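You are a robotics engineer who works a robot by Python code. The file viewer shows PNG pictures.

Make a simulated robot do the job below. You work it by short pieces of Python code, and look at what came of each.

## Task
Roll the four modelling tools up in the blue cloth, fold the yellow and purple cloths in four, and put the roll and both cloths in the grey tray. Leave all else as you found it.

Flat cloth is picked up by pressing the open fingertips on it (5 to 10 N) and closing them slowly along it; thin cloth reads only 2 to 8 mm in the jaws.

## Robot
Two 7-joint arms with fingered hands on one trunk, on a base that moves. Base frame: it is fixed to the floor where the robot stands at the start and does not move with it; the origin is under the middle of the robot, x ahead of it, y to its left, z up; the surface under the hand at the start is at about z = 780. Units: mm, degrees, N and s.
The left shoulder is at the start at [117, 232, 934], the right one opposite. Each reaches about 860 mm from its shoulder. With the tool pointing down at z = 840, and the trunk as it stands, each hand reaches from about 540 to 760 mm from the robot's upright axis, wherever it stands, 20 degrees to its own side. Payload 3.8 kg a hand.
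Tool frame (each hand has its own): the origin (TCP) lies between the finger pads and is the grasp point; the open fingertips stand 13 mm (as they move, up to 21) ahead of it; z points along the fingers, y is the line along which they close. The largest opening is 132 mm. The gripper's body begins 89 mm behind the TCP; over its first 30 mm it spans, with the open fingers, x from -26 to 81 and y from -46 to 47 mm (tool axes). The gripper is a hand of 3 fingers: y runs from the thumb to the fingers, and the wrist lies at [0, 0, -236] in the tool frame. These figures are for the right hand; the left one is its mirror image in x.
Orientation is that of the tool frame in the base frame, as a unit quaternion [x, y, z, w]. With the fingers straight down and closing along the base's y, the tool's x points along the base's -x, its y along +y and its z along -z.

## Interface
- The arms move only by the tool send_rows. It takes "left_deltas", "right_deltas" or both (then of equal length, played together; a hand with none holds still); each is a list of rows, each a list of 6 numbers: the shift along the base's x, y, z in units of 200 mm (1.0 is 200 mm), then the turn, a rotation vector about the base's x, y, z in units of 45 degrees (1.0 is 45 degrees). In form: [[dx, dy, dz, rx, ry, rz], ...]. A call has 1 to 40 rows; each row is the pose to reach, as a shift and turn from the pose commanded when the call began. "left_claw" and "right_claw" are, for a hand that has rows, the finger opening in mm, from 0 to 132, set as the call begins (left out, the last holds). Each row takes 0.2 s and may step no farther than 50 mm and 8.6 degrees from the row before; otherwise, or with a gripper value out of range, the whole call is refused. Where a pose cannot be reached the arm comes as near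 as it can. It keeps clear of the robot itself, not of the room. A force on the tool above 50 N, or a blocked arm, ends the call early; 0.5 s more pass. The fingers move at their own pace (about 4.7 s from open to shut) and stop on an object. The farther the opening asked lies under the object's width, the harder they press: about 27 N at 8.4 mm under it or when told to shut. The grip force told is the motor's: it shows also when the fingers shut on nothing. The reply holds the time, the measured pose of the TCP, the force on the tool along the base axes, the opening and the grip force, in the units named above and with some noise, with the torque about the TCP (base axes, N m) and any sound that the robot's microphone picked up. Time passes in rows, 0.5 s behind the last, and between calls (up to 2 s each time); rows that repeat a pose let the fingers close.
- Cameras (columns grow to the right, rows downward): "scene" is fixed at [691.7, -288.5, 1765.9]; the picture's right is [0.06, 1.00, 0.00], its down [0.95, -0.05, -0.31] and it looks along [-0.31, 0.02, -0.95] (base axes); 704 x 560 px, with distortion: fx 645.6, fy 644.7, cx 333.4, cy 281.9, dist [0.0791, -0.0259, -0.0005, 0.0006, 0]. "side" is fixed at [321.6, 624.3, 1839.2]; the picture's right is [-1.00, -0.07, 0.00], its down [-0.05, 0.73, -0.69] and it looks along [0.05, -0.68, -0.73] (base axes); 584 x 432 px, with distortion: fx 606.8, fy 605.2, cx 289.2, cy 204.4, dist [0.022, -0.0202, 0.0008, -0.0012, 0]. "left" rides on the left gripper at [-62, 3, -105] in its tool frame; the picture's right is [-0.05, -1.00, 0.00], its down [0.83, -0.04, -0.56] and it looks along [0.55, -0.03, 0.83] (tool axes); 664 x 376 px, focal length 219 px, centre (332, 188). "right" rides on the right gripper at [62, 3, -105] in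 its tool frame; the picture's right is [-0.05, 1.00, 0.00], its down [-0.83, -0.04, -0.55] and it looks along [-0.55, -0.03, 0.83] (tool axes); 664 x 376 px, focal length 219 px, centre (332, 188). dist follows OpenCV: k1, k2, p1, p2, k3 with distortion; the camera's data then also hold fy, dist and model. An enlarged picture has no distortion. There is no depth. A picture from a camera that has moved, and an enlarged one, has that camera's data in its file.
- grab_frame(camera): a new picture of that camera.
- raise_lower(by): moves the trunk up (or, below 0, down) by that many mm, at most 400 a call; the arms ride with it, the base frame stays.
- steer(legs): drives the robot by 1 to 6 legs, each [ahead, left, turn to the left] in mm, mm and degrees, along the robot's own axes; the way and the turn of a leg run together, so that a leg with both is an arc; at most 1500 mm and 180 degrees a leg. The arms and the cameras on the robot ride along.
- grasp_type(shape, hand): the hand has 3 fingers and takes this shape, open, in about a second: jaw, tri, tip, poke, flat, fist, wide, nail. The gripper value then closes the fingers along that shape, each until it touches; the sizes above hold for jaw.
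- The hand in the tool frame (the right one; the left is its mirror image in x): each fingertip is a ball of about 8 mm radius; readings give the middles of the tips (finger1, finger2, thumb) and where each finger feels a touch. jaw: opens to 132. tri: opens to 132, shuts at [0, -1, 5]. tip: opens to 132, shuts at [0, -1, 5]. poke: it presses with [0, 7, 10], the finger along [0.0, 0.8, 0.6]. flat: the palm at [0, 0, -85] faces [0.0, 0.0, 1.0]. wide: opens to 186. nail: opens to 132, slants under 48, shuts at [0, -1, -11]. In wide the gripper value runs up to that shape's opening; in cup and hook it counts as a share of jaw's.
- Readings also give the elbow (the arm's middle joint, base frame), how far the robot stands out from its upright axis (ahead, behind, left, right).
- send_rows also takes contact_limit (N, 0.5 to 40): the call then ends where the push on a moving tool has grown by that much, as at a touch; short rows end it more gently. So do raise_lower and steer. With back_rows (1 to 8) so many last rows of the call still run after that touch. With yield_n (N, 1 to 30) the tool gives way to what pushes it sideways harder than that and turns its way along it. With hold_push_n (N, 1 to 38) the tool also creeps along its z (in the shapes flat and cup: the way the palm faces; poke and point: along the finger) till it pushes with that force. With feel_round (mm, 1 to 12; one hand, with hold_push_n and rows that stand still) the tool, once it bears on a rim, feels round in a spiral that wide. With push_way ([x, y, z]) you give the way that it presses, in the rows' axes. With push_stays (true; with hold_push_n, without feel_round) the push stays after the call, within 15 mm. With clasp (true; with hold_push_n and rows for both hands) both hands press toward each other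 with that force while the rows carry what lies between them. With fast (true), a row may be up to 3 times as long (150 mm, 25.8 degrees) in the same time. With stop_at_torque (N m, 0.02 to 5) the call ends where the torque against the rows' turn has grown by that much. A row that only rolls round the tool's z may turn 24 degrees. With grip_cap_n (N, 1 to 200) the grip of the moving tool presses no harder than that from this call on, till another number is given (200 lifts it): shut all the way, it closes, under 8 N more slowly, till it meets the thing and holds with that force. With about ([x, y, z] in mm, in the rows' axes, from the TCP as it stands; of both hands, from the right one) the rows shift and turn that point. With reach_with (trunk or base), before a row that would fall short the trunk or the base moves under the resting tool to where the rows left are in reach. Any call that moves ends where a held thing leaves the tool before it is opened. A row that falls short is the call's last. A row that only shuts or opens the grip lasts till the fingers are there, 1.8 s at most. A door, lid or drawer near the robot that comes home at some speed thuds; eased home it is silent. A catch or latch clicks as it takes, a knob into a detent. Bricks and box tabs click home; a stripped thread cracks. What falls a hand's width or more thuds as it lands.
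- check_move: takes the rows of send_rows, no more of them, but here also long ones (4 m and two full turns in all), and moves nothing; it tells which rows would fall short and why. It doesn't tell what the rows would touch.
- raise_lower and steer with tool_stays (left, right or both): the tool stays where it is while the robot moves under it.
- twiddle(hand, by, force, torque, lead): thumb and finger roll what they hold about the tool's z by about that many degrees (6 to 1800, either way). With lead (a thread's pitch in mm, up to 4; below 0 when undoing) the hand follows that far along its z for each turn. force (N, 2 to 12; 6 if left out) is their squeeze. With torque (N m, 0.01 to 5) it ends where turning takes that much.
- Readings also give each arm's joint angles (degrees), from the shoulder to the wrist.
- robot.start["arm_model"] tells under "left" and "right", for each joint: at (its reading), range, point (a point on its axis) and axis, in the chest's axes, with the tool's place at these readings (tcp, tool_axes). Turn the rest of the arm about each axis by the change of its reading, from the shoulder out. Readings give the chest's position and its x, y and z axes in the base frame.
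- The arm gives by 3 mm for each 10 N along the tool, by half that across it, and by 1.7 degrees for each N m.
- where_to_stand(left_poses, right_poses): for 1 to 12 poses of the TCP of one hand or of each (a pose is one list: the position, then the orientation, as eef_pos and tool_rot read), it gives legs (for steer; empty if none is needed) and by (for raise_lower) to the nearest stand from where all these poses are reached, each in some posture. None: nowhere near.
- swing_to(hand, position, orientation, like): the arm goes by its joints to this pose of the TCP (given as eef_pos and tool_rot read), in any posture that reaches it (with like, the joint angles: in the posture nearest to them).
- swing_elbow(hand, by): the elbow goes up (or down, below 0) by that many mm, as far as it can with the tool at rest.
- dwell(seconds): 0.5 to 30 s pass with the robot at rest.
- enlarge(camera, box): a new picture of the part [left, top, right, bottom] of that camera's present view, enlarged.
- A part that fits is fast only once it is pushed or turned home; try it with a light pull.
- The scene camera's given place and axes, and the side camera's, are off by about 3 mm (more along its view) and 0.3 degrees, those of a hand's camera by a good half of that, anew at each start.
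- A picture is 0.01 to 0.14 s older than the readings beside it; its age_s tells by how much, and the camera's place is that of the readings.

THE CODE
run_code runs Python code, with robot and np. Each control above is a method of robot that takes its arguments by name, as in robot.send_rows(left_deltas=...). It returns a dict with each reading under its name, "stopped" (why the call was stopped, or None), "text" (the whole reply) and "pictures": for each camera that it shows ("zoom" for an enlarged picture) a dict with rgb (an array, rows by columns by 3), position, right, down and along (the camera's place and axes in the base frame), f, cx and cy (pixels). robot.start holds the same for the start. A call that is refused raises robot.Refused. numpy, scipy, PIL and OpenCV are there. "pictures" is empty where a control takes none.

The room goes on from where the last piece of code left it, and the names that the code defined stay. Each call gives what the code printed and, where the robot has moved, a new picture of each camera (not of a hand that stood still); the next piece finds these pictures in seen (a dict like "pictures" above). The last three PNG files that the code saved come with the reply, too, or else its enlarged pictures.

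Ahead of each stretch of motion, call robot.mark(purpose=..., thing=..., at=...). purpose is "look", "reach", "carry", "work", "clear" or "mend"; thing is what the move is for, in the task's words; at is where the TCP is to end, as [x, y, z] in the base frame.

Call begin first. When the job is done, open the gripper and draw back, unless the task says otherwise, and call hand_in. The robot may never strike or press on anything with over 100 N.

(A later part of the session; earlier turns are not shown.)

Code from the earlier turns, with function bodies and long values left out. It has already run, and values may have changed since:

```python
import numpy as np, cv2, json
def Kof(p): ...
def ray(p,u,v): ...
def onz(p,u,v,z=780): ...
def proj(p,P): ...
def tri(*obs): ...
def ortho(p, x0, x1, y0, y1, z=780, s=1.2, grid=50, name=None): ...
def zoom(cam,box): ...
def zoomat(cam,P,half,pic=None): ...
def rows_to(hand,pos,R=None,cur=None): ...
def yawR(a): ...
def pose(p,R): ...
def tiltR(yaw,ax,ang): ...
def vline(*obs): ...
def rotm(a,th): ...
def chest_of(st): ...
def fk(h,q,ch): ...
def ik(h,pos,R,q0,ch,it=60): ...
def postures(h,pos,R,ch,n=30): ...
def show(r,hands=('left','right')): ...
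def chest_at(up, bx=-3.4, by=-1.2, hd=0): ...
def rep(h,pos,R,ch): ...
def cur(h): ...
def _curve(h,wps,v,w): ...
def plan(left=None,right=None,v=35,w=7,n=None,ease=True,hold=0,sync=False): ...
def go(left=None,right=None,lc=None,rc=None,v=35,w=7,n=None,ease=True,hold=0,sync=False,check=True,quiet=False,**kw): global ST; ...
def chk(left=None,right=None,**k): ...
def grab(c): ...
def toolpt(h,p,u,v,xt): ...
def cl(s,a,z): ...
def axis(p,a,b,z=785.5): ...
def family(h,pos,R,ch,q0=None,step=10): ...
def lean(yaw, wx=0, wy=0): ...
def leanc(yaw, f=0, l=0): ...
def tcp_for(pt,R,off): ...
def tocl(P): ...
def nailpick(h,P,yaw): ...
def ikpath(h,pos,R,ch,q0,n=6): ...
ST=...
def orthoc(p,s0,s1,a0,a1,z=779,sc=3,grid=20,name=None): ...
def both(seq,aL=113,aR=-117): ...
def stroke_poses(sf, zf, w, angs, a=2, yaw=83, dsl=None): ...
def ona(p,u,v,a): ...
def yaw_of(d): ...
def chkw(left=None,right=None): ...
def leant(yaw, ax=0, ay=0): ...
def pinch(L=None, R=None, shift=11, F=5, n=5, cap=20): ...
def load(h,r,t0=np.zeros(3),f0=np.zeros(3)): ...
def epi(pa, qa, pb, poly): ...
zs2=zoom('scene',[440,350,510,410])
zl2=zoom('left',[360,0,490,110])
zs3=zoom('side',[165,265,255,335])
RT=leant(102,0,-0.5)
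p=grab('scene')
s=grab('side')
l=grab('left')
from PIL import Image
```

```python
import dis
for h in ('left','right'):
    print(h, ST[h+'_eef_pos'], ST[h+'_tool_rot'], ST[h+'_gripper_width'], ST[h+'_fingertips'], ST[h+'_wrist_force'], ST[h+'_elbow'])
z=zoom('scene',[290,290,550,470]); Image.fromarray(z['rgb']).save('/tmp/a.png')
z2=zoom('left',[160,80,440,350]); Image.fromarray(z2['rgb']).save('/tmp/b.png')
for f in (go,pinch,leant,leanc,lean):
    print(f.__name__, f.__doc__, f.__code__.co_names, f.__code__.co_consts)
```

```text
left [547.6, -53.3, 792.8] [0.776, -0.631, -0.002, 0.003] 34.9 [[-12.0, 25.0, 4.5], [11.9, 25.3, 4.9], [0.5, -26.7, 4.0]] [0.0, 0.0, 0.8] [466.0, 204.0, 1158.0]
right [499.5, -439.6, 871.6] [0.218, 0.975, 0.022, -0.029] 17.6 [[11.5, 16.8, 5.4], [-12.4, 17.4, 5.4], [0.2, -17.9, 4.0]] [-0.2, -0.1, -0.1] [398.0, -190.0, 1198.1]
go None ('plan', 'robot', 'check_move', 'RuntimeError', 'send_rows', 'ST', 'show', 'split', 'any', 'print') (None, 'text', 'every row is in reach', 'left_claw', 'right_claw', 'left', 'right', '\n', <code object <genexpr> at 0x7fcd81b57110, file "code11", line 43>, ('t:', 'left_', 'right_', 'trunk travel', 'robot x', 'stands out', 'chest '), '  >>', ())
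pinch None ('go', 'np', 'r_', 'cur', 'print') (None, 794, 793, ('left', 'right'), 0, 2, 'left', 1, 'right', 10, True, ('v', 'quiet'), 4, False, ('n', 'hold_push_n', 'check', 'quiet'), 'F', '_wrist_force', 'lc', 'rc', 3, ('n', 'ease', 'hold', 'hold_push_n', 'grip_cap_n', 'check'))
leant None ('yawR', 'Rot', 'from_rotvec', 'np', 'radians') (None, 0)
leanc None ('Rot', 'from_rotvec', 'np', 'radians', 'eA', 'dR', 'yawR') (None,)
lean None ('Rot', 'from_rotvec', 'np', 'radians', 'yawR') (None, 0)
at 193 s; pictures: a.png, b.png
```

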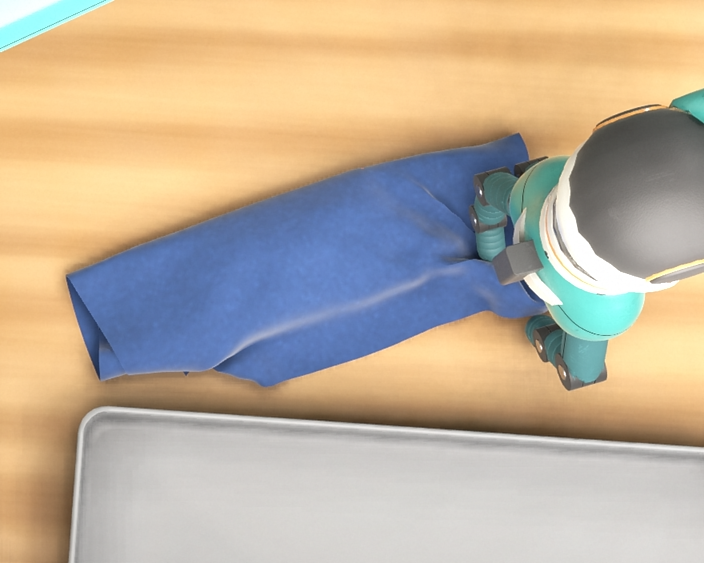

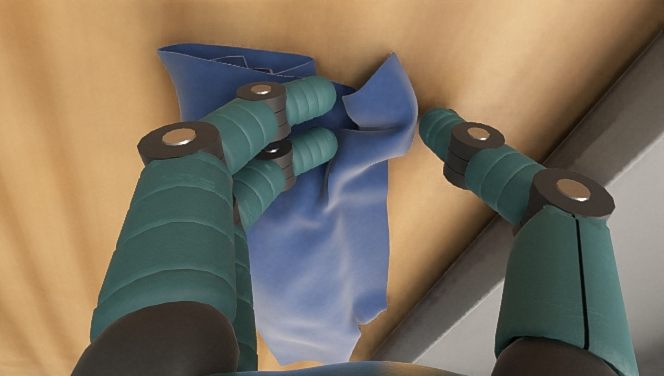

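```python
from scipy.spatial.transform import Rotation as Rot
P,R=cur('left'); 
yv=R.apply([0,1,0]); print(P,yv)
robot.mark(purpose="mend",thing="blue cloth",at=[545,-55,850])
r=go(left=[P+yv*np.array([1,1,0])*13],lc=0,n=5,ease=False,hold=3,grip_cap_n=20)
P2=cur('left')[0]
r=go(left=[P2+np.array([-2,2,30])],v=12)
l=grab('left'); Image.fromarray(l['rgb']).save('/tmp/c.png')
z=zoom('scene',[290,290,550,470]); Image.fromarray(z['rgb']).save('/tmp/a.png')
```

```text
[547.6 -53.3 792.8] [-0.97895736 -0.20393862  0.00717749]
t 195.5 stopped None
left pos [535.0, -56.2, 794.1] z [-0.01 -0.   -1.  ] y [-0.98 -0.2   0.01] w 0.0 gf 19.9 F [-0.9, -0.2, 2.6] elb [465.9, 204.0, 1161.1] q [93, 28, -98, 82, -89, 64, 93]
  >> ["left joints allow a turn about the tool's z of: [260.0, -80.0]", 'stops so far: 1']
t 196.8 stopped None
left pos [533.0, -53.7, 822.7] z [-0.01 -0.   -1.  ] y [-0.98 -0.21  0.01] w 0.0 gf 19.8 F [-0.3, 0.0, -0.2] elb [468.0, 212.0, 1178.8] q [96, 30, -97, 85, -88, 66, 94]
  >> ["left joints allow a turn about the tool's z of: [260.0, -80.0]", 'stops so far: 1']
at 197 s; pictures: scene, left, side, c.png, a.png
```

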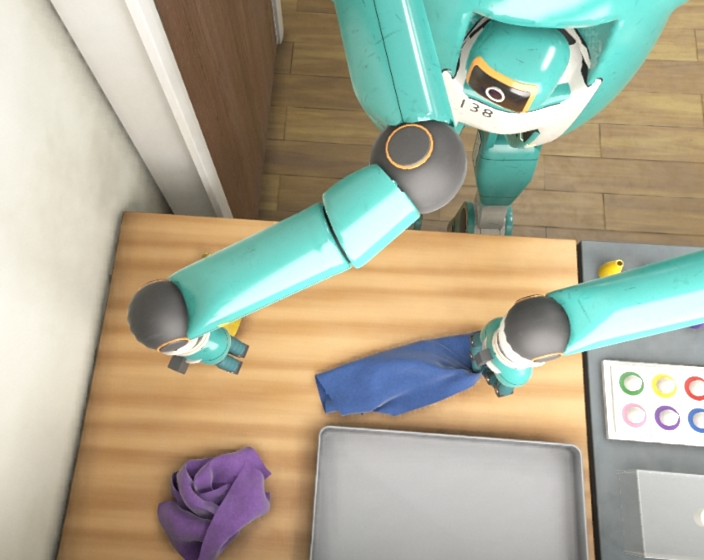

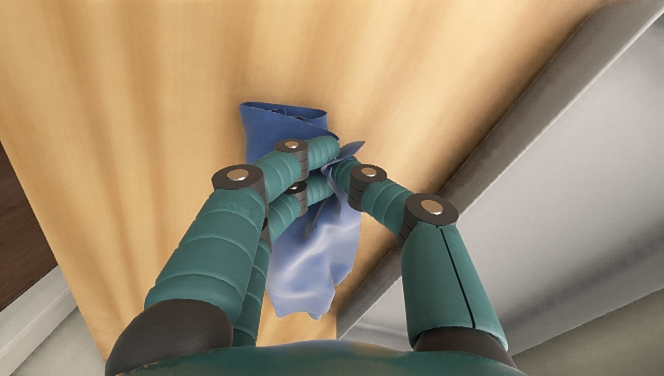

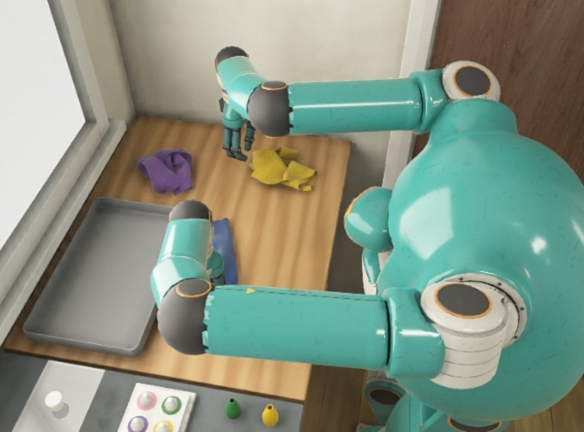

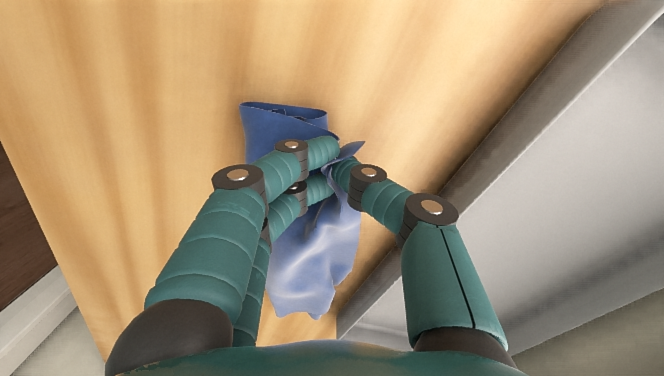

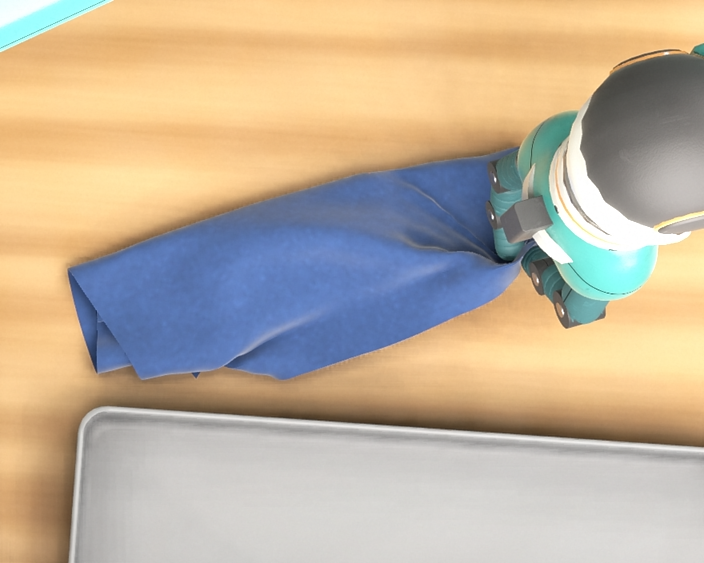

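```python
P,R=cur('left')
robot.mark(purpose="mend",thing="blue cloth",at=[470,-52,866])
r=go(left=[np.array([510,-52,850.]),np.array([470,-54,866.])],v=14)
z=zoom('scene',[280,260,560,470]); Image.fromarray(z['rgb']).save('/tmp/a.png')
z=zoom('side',[150,180,330,340]); Image.fromarray(z['rgb']).save('/tmp/b.png')
```

```text
t 198.7 stopped None
left pos [470.6, -53.9, 866.4] z [-0.01 -0.   -1.  ] y [-0.98 -0.21  0.01] w 0.0 gf 19.5 F [0.1, -0.3, -0.5] elb [468.0, 224.0, 1212.9] q [100, 34, -95, 101, -88, 68, 107]
  >> ["left joints allow a turn about the tool's z of: [270.0, -70.0]", 'stops so far: 1']
at 199 s; pictures: scene, left, side, a.png, b.png
```

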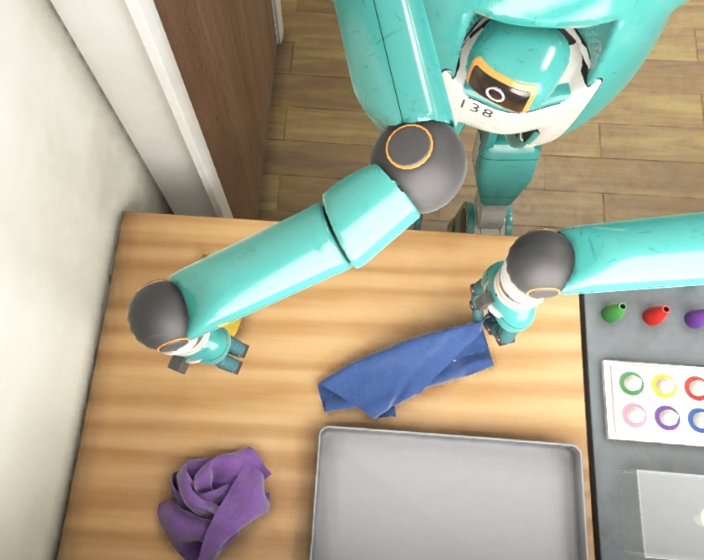

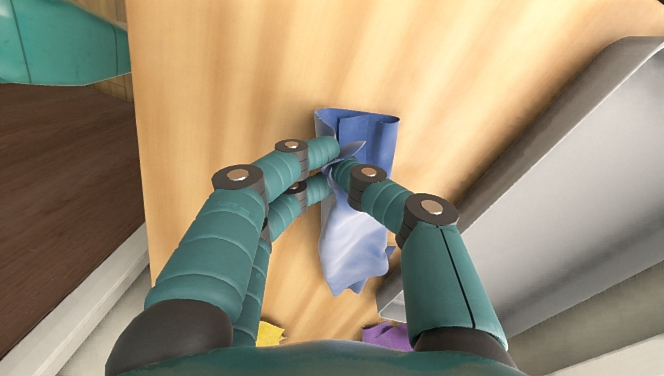

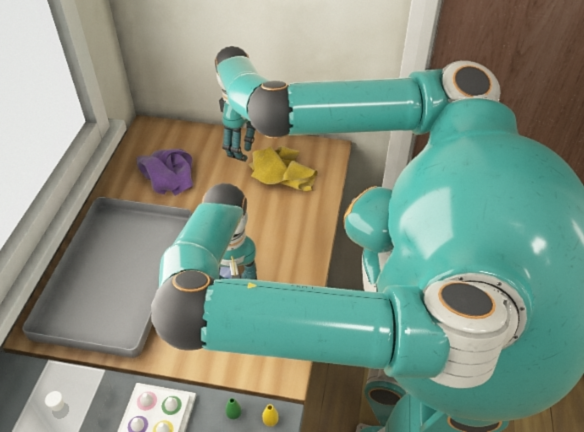

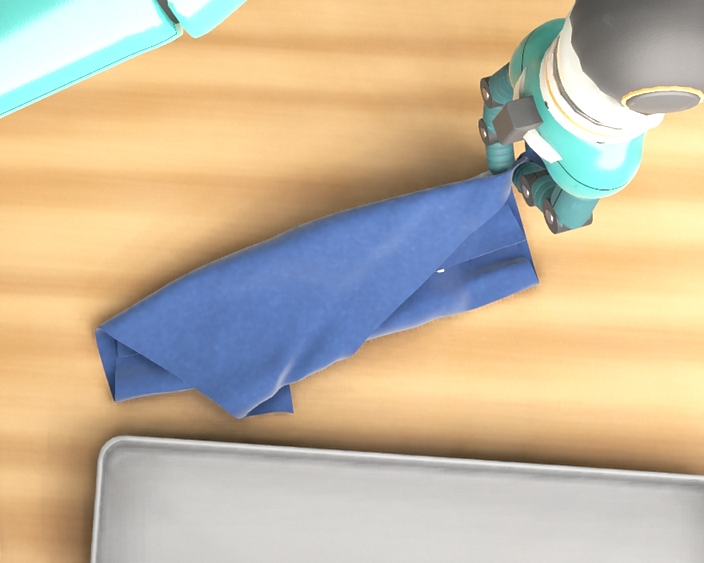

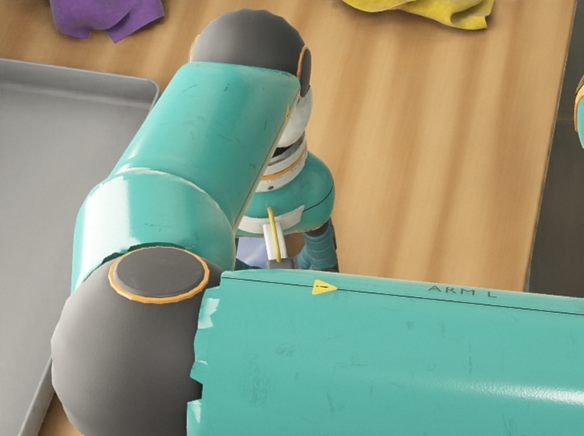

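```python
z=zoom('scene',[305,305,505,445]); 
ortho(z,430,640,-330,-10,z=785,s=3,grid=20,name='/tmp/a.png')
z2=zoom('scene',[420,330,500,390]); Image.fromarray(z2['rgb']).save('/tmp/b.png')
z3=zoom('left',[270,90,440,310]); Image.fromarray(z3['rgb']).save('/tmp/c.png')
```

```text
at 199 s; pictures: a.png, b.png, c.png
```

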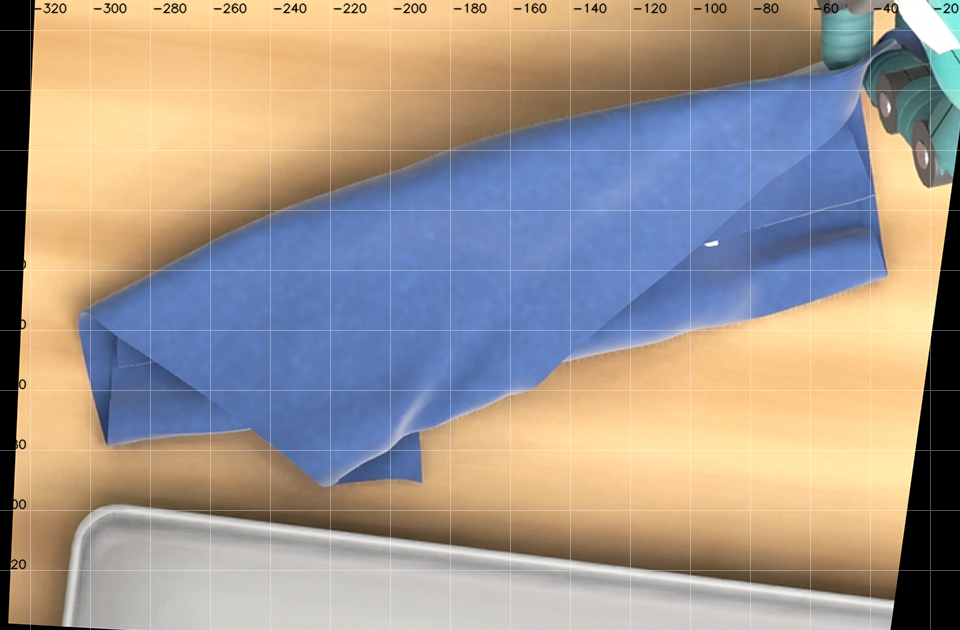

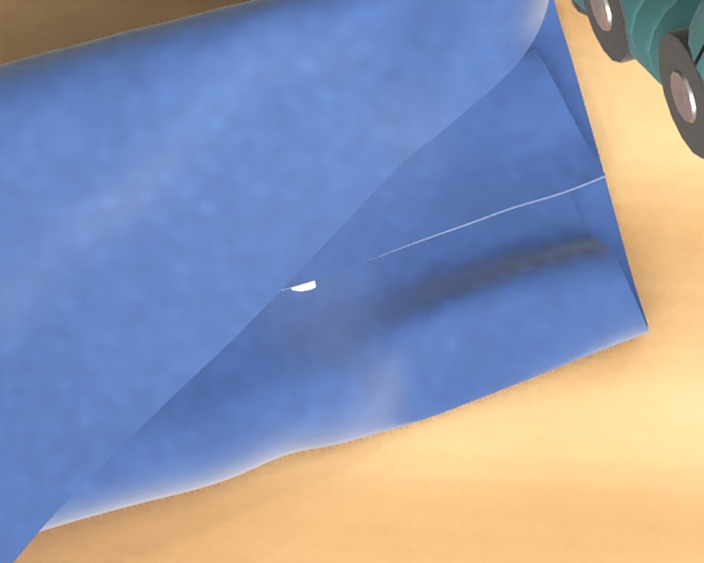

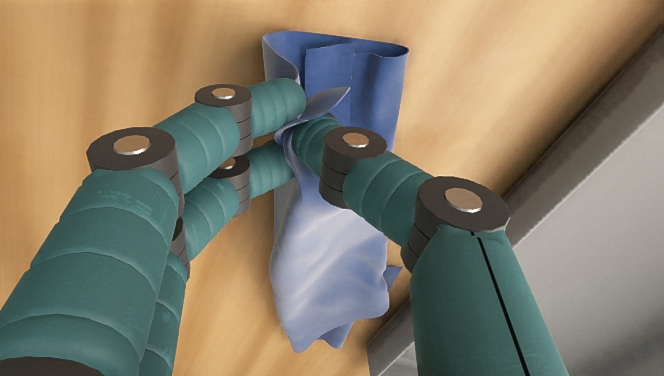

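```python
for yaw in (-7,5,-20):
  for wx,wy in ((0,0),(3,0),(0,3),(0,-3),(-3,0)):
    R=lean(yaw,wx,wy)
    try:
        print(yaw,wx,wy,R.apply([0,0,1]).round(2), chkw(right=[(np.array([585,-230,850.]),R),(np.array([587,-217,792.]),R)]))
    except Exception as e: print(e)
```

```text
every row is in reach
-7 0 0 [ 0.  0. -1.] True
every row is in reach
-7 3 0 [-0.05 -0.   -1.  ] True
every row is in reach
-7 0 3 [ 0.   -0.05 -1.  ] True
every row is in reach
-7 0 -3 [-0.    0.05 -1.  ] True
every row is in reach
-7 -3 0 [ 0.05  0.   -1.  ] True
every row is in reach
5 0 0 [ 0.  0. -1.] True
every row is in reach
5 3 0 [-0.05  0.   -1.  ] True
every row is in reach
5 0 3 [-0.   -0.05 -1.  ] True
every row is in reach
5 0 -3 [ 0.    0.05 -1.  ] True
every row is in reach
5 -3 0 [ 0.05 -0.   -1.  ] True
every row is in reach
-20 0 0 [ 0.  0. -1.] True
every row is in reach
-20 3 0 [-0.05  0.   -1.  ] True
every row is in reach
-20 0 3 [ 0.   -0.05 -1.  ] True
every row is in reach
-20 0 -3 [ 0.    0.05 -1.  ] True
every row is in reach
-20 -3 0 [ 0.05  0.   -1.  ] True
at 199 s; pictures: scene, side
```

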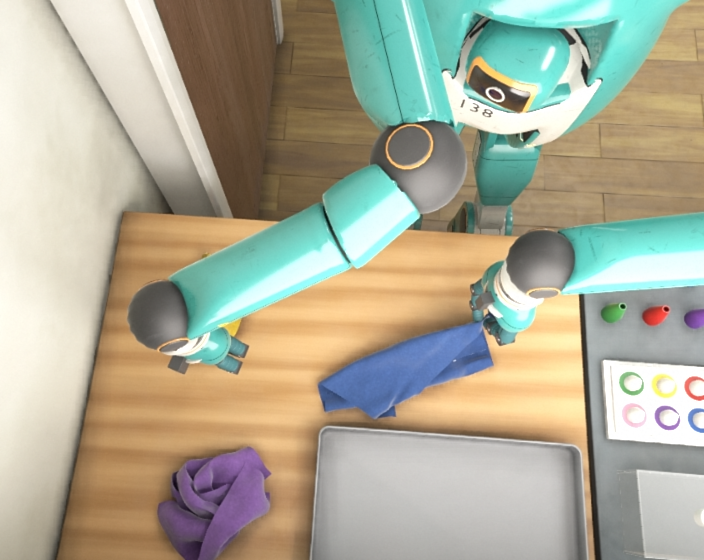

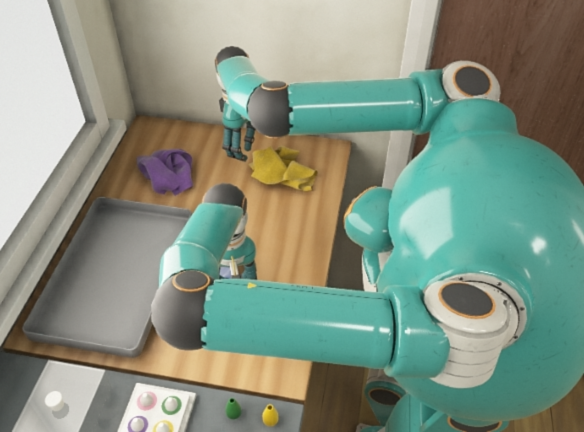

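```python
robot.mark(purpose="mend",thing="blue cloth",at=[587,-217,792])
R=yawR(0)
r=go(right=[(np.array([570,-270,865.]),yawR(-4)),(np.array([587,-219,828.]),R)],rc=36,v=40)
p=grab('right')
ortho(p,520,660,-290,-140,z=781,s=5,grid=10,name='/tmp/a.png')
z=zoom('right',[220,90,450,330]); Image.fromarray(z['rgb']).save('/tmp/b.png')
```

```text
t 201.2 stopped None
right pos [586.8, -218.9, 828.0] z [-0. -0. -1.] y [ 0.01  1.   -0.  ] w 35.3 gf 0.1 F [-0.2, -0.1, 0.0] elb [358.1, -78.0, 1193.9] q [116, -20, 141, 75, 80, 63, 53]
  >> ["right joints allow a turn about the tool's z of: [30.0, -220.0]", 'stops so far: 1']
at 201 s; pictures: scene, right, side, a.png, b.png
```

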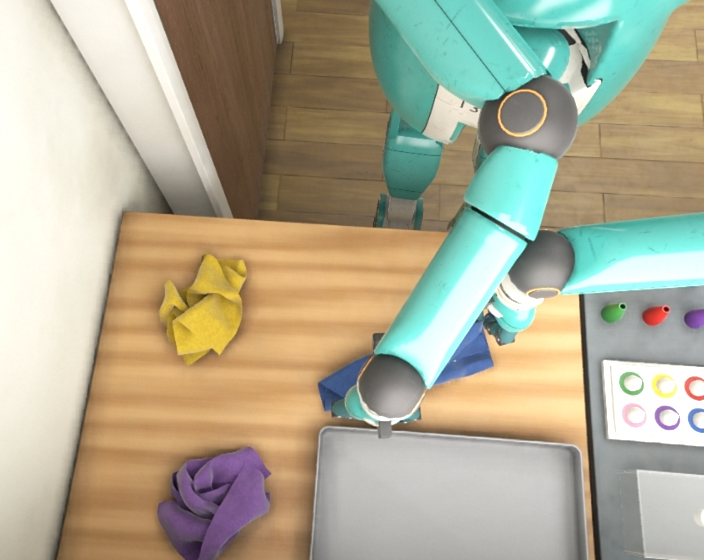

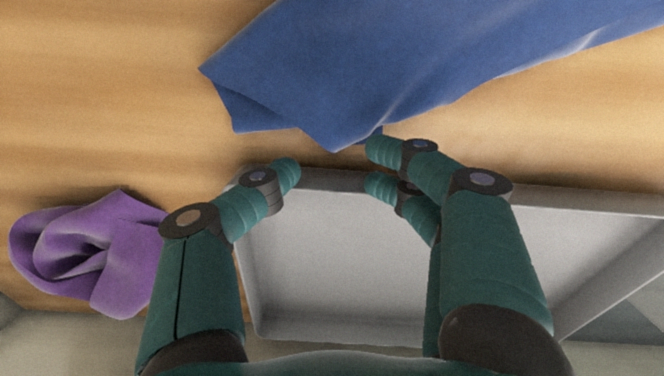

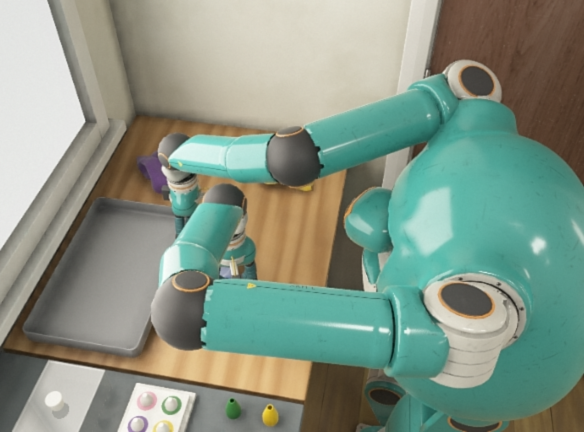

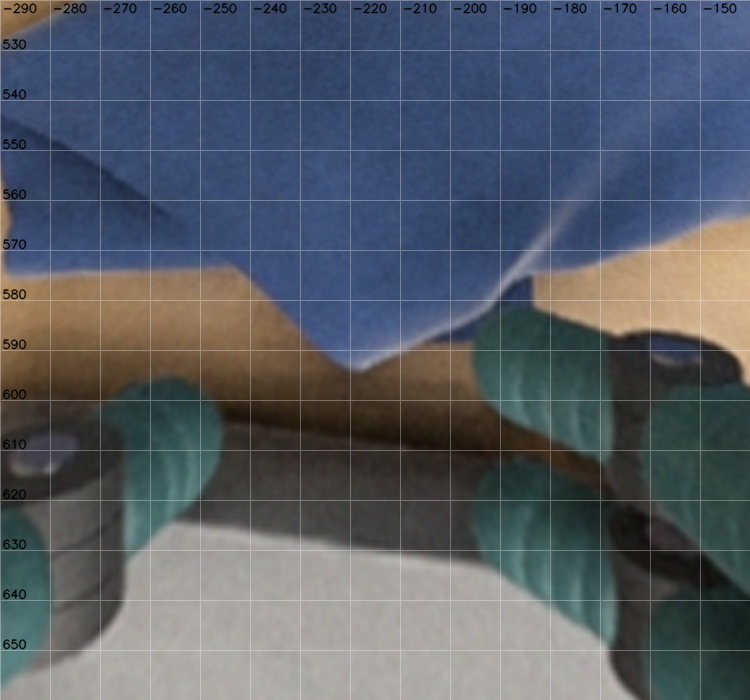

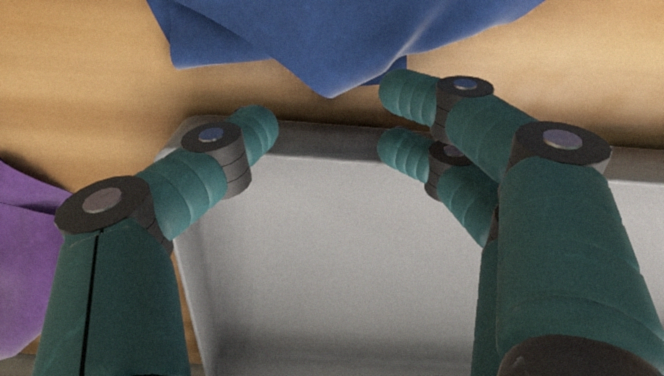

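```python
R=yawR(0)
r=go(right=[(np.array([580,-216,805.]),R),(np.array([580,-216,794.]),R)],v=12,contact_limit=6)
print(ST['right_fingertips'],ST.get('right_touch'))
p=grab('right')
z=zoom('right',[220,90,450,330]); Image.fromarray(z['rgb']).save('/tmp/b.png')
```

```text
Traceback (most recent call last):
  File "code91", line 2, in <module>
    r=go(right=[(np.array([580,-216,805.]),R),(np.array([580,-216,794.]),R)],v=12,contact_limit=6)
  File "code11", line 37, in go
    if 'every row is in reach' not in t: raise RuntimeError(t)
                                         ^^^^^^^^^^^^^^^^^^^^^
RuntimeError: right hand would fall short: row 2, 3, 4 (row 2: the arm would meet the other arm; short by 12.0 mm and 0.0 degrees; another posture of the arm reaches the last pose; with reach_with the robot looks for a place from which the rows are in reach)
right fingertips at the last pose, as now bent (base frame): [[568.0, -190.0, 789.0], [592.0, -190.0, 789.0], [581.0, -243.0, 790.0]]
at 201 s; pictures: scene, side
```

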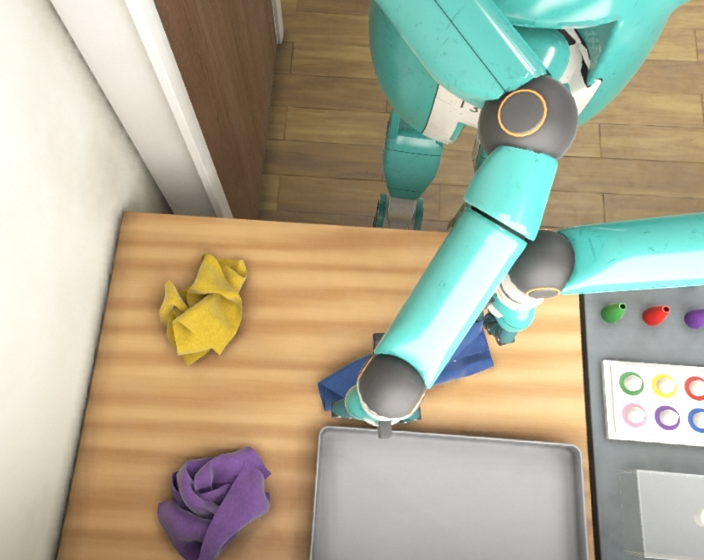

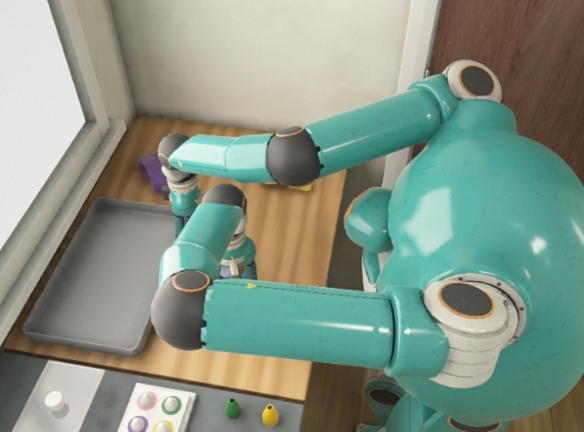

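```python
PL,RL=cur('left'); R=yawR(0)
RL2=lean(102,0,14)
print(RL2.apply([0,0,1]))
r=go(left=[(PL,RL2)],right=[(np.array([580,-216,812.]),R)],v=12,w=5)
r=go(right=[(np.array([580,-216,794.]),R)],v=8,contact_limit=6)
print(ST['right_fingertips'],ST.get('right_touch'))
z=zoom('right',[220,90,450,330]); Image.fromarray(z['rgb']).save('/tmp/b.png')
```

```text
[ 1.38777878e-17 -2.41921896e-01 -9.70295726e-01]
t 202.5 stopped None
left pos [469.6, -53.8, 866.5] z [-0.   -0.24 -0.97] y [-0.98 -0.2   0.05] w 0.0 gf 20.1 F [-0.1, -0.4, -0.6] elb [463.2, 283.9, 1199.0] q [95, 44, -93, 110, -95, 56, 107]
right pos [580.2, -216.2, 812.6] z [ 0.01  0.01 -1.  ] y [-0.    1.    0.01] w 35.3 gf 0.1 F [-0.3, -0.1, 0.0] elb [355.9, -75.0, 1187.9] q [115, -21, 142, 77, 82, 61, 51]
  >> ["left joints allow a turn about the tool's z of: [280.0, -60.0]", "right joints allow a turn about the tool's z of: [120.0, -220.0]", 'stops so far: 1']
t 203.7 stopped None
right pos [580.0, -216.2, 793.7] z [-0. -0. -1.] y [-0.  1. -0.] w 35.3 gf 0.1 F [-0.1, 0.3, 0.0] elb [357.9, -79.1, 1174.9] q [112, -21, 142, 74, 82, 60, 52]
  >> ["right joints allow a turn about the tool's z of: [120.0, -220.0]", 'stops so far: 1']
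[[11.8, 25.8, 5.3], [-11.7, 25.5, 4.7], [-0.1, -27.2, 3.7]] [None, [-16.0, 3.1, 13.4], None]
at 204 s; pictures: scene, right, left, side, b.png
```

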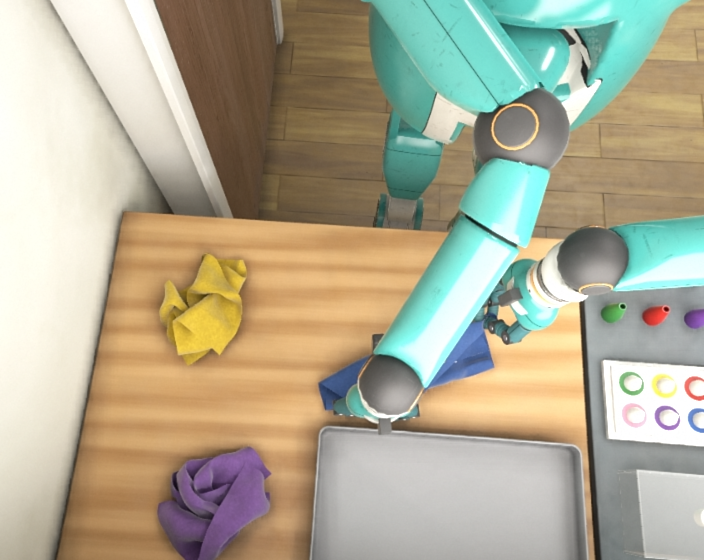

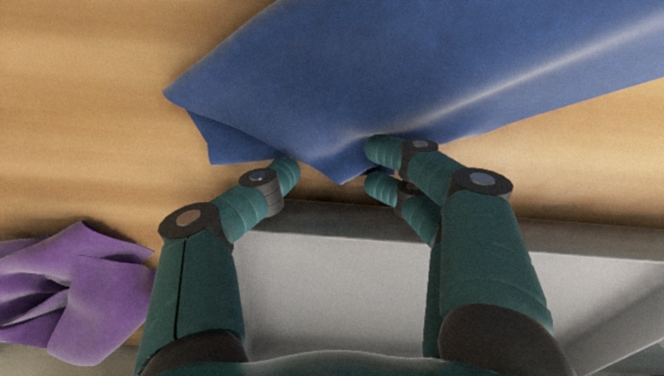

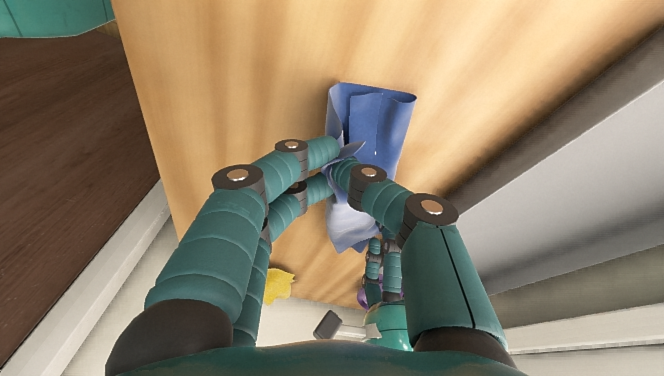

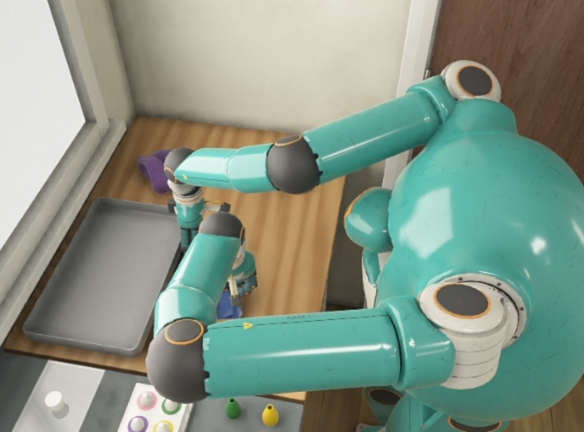

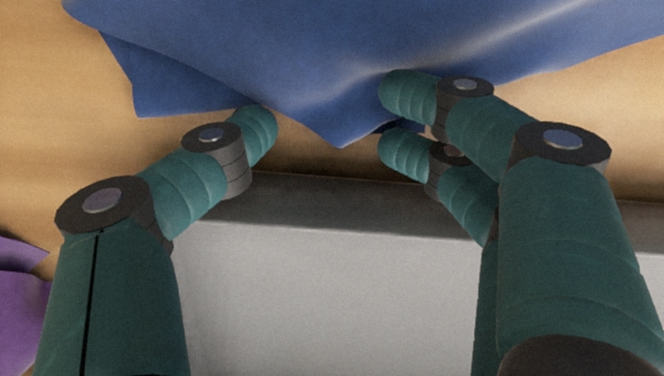

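```python
R=yawR(0)
r=go(right=[(np.array([583,-216,792.3]),R)],rc=0,n=4,hold=4,grip_cap_n=20)
r=go(right=[(np.array([577,-228,818.]),R)],v=10)
print(ST['right_fingertips'],ST.get('right_touch'))
z=zoom('right',[140,20,500,300]); Image.fromarray(z['rgb']).save('/tmp/b.png')
```

```text
t 206.5 stopped None
right pos [583.3, -216.1, 792.4] z [-0. -0. -1.] y [-0.  1. -0.] w 0.0 gf 20.2 F [-0.2, 0.0, -0.2] elb [359.0, -81.9, 1173.9] q [112, -21, 141, 73, 82, 60, 53]
  >> ["right joints allow a turn about the tool's z of: [120.0, -220.0]", 'stops so far: 1']
t 207.8 stopped None
right pos [577.2, -227.8, 818.2] z [ 0.01  0.01 -1.  ] y [-0.    1.    0.01] w 0.0 gf 2.7 F [-0.2, -0.4, -0.3] elb [357.2, -76.6, 1191.0] q [115, -21, 142, 79, 83, 62, 48]
  >> ["right joints allow a turn about the tool's z of: [120.0, -220.0]", 'stops so far: 1']
[[12.0, 4.5, 5.6], [-12.0, 4.0, 4.2], [-0.1, -4.5, 3.4]] [None, [-16.0, 3.1, 13.4], None]
at 208 s; pictures: scene, right, side, b.png
```

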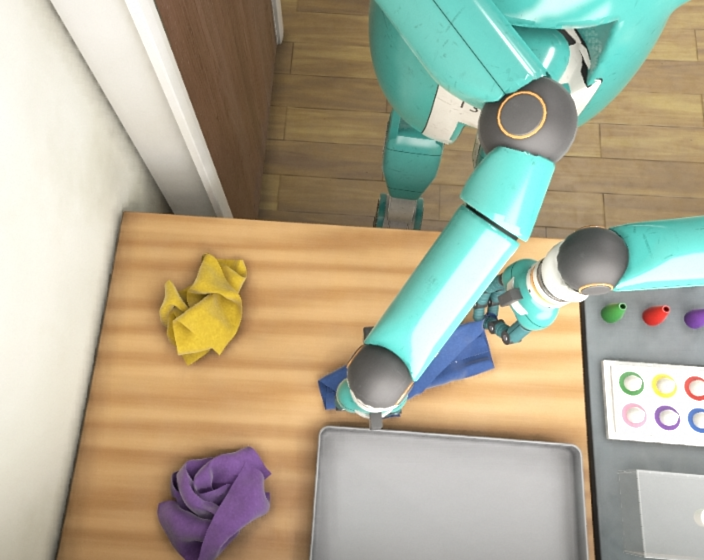

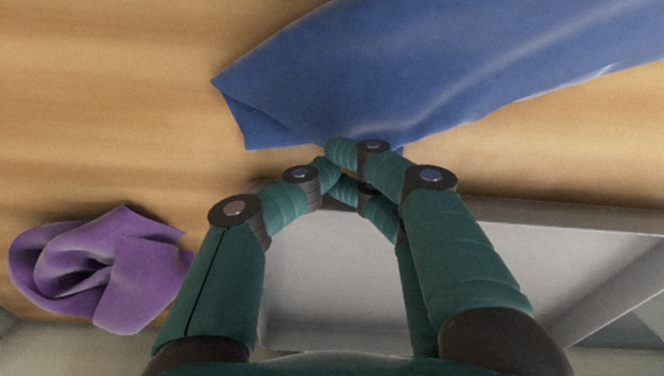

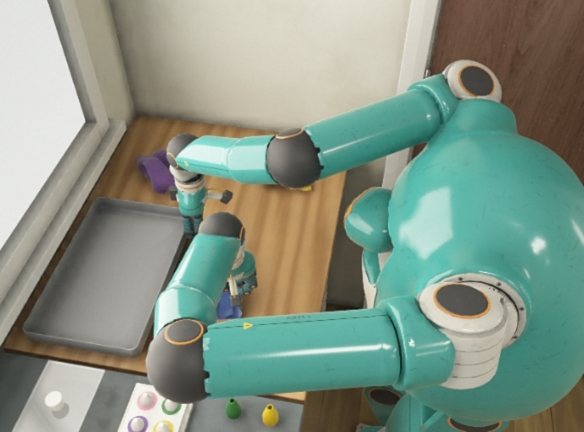

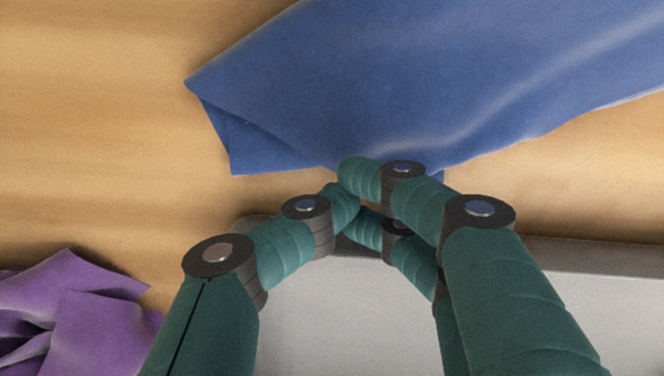

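```python
R=yawR(0)
r=go(right=[(np.array([580,-210,806.]),R),(np.array([581,-207,795.]),R)],rc=25,n=6)
r=go(right=[(np.array([581,-207,793.]),R)],n=4,hold_push_n=6,check=False)
print(ST['right_fingertips'],ST.get('right_touch'))
z=zoom('right',[220,90,450,330]); Image.fromarray(z['rgb']).save('/tmp/b.png')
```

```text
t 210.0 stopped None
right pos [580.6, -206.9, 794.7] z [-0. -0. -1.] y [-0.  1. -0.] w 24.5 gf 0.0 F [-0.1, -0.1, 0.0] elb [354.9, -74.0, 1173.9] q [112, -22, 141, 74, 82, 61, 54]
  >> ["right joints allow a turn about the tool's z of: [110.0, -220.0]", 'stops so far: 1']
t 211.1 stopped None
right pos [581.7, -206.8, 791.0] z [ 0.01  0.   -1.  ] y [-0.  1.  0.] w 25.2 gf 0.0 F [-1.5, 1.4, 8.5] elb [355.0, -75.9, 1173.2] q [112, -22, 141, 74, 83, 60, 53]
  >> ["right joints allow a turn about the tool's z of: [110.0, -220.0]", 'stops so far: 1']
[[12.3, 20.8, 5.0], [-12.5, 19.5, 5.3], [0.6, -22.2, 3.4]] [None, [-16.0, 3.1, 13.4], None]
at 211 s; pictures: scene, right, side, b.png
```

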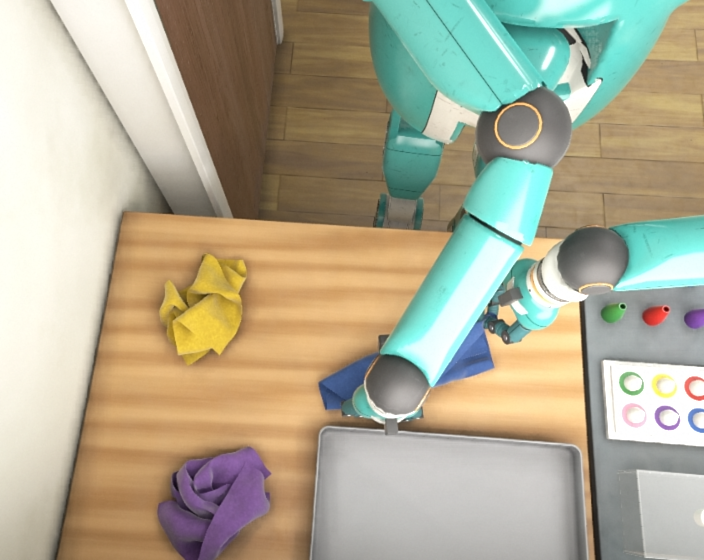

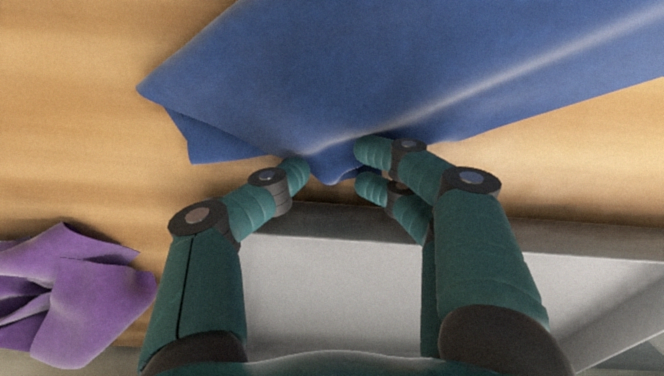

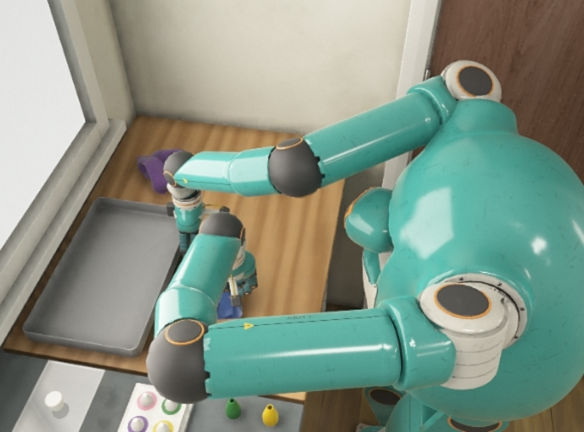

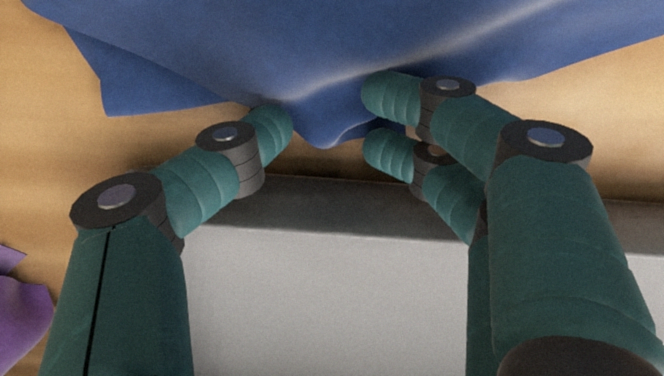

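```python
P,R=cur('right'); R=yawR(0)
r=go(right=[(P+np.array([-1,9,0]),R)],rc=0,n=5,ease=False,hold=3,hold_push_n=6,grip_cap_n=20,check=False)
r=go(right=[(np.array([578,-208,812.]),R)],v=10)
print(ST['right_fingertips'])
z=zoom('right',[140,20,500,300]); Image.fromarray(z['rgb']).save('/tmp/b.png')
```

```text
t 213.2 stopped None
right pos [580.9, -197.7, 790.9] z [-0.   -0.01 -1.  ] y [ 0.01  1.   -0.01] w 0.0 gf 19.2 F [-0.2, 0.7, 4.0] elb [352.0, -69.9, 1171.0] q [112, -23, 141, 74, 82, 60, 55]
  >> ["right joints allow a turn about the tool's z of: [110.0, -220.0]", 'stops so far: 1']
t 214.4 stopped None
right pos [576.8, -208.6, 810.0] z [ 0. -0. -1.] y [ 0.  1. -0.] w 0.0 gf 20.4 F [0.0, 0.3, -0.3] elb [351.1, -66.9, 1183.2] q [114, -23, 141, 77, 83, 62, 52]
  >> ["right joints allow a turn about the tool's z of: [120.0, -220.0]", 'stops so far: 1']
[[11.6, -1.2, 3.5], [-11.9, 3.5, 5.5], [-0.3, -3.7, 2.9]]
at 214 s; pictures: scene, right, side, b.png
```

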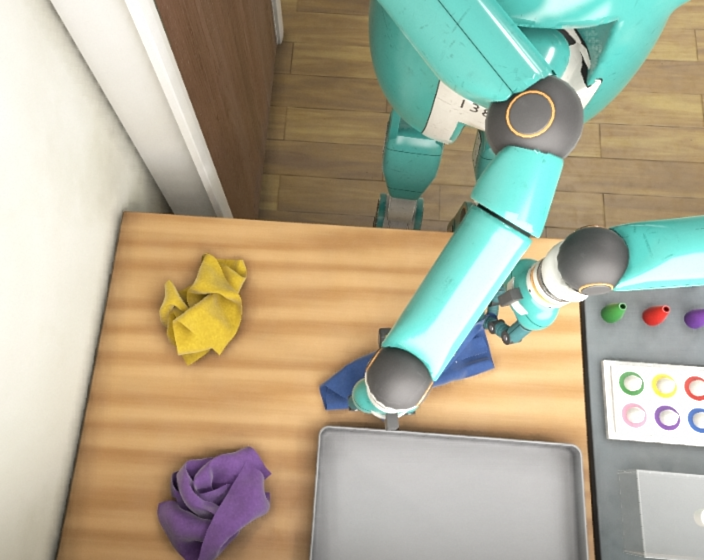

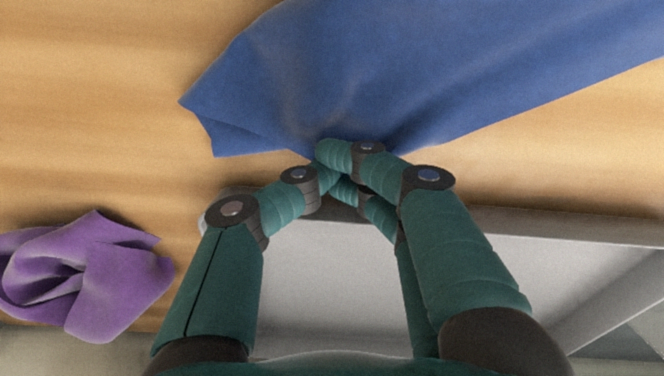

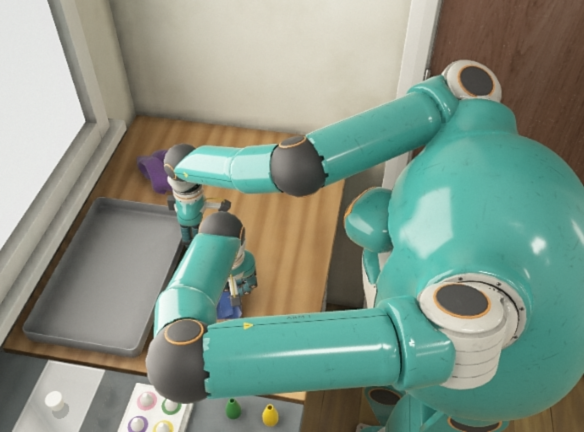

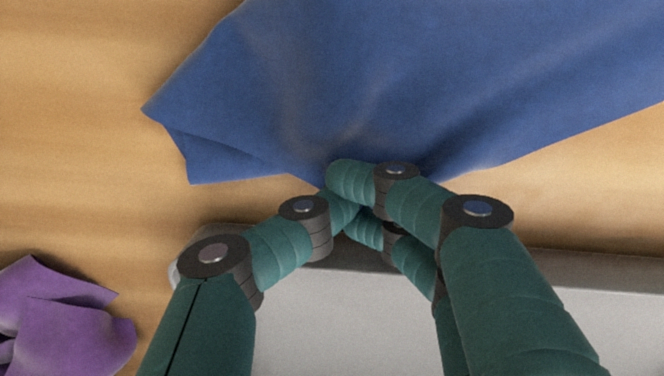

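```python
RLa=lean(102,0,14)
L=[(np.array([468,-54,866.]),RLa),(np.array([440,-62,862.]),RLa),(np.array([405,-72,842.]),lean(102,0,12)),(np.array([378,-80,806.]),lean(102,0,10))]
Rr=[(np.array([545,-255,850.]),lean(0,0,-4)),(np.array([505,-275,862.]),lean(0,0,-8)),(np.array([465,-288,842.]),lean(0,2,-12)),(np.array([436,-294,806.]),lean(0,3,-14))]
for a,b in zip(L,Rr): print(np.linalg.norm(a[0]-b[0]))
print(chkw(left=L,right=Rr))
```

```text
215.83790213954546
222.69710370815332
224.17850030723287
221.72054483064937
every row is in reach
True
at 214 s; pictures: scene, side
```

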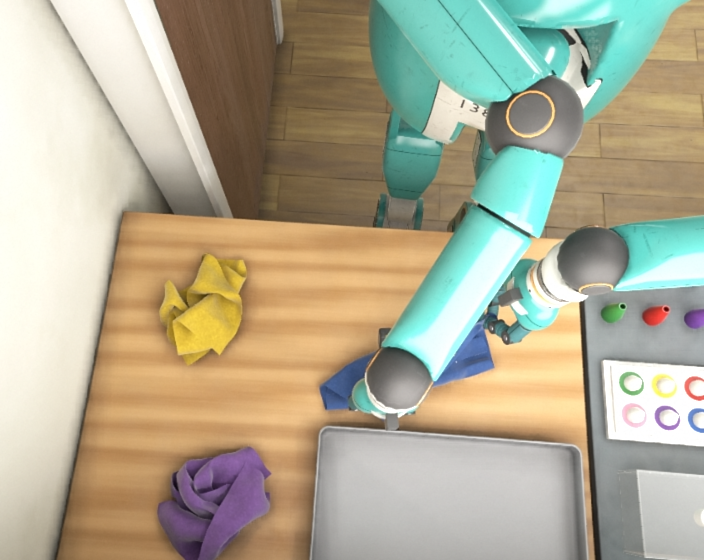

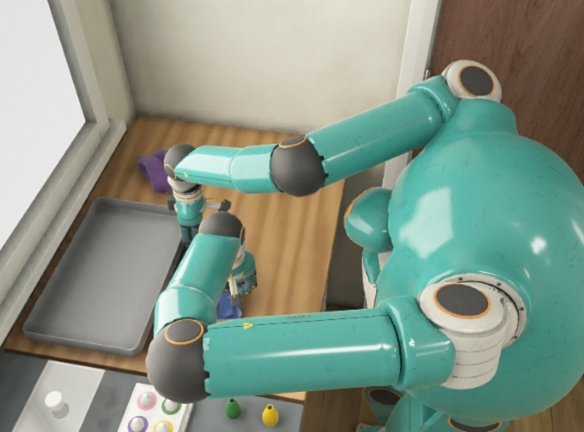

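```python
robot.mark(purpose="mend",thing="blue cloth",at=[436,-294,806])
r=go(left=L,right=Rr,v=18,sync=True)
z=zoom('scene',[270,220,560,450]); Image.fromarray(z['rgb']).save('/tmp/a.png')
```

```text
t 217.5 stopped None
left pos [378.8, -80.8, 805.3] z [ 0.01 -0.18 -0.98] y [-0.98 -0.21  0.03] w 0.0 gf 19.8 F [0.2, -0.3, -0.5] elb [466.9, 219.0, 1159.9] q [92, 30, -99, 115, -111, 58, 130]
right pos [436.6, -293.3, 806.2] z [-0.05  0.25 -0.97] y [0.   0.97 0.25] w 0.0 gf 20.4 F [0.0, -0.2, -0.2] elb [375.8, -113.2, 1200.2] q [114, -13, 145, 106, 97, 72, 10]
  >> ["left joints allow a turn about the tool's z of: [320.0, -80.0]", "right joints allow a turn about the tool's z of: [160.0, -180.0]", 'stops so far: 1']
at 217 s; pictures: scene, right, left, side, a.png
```

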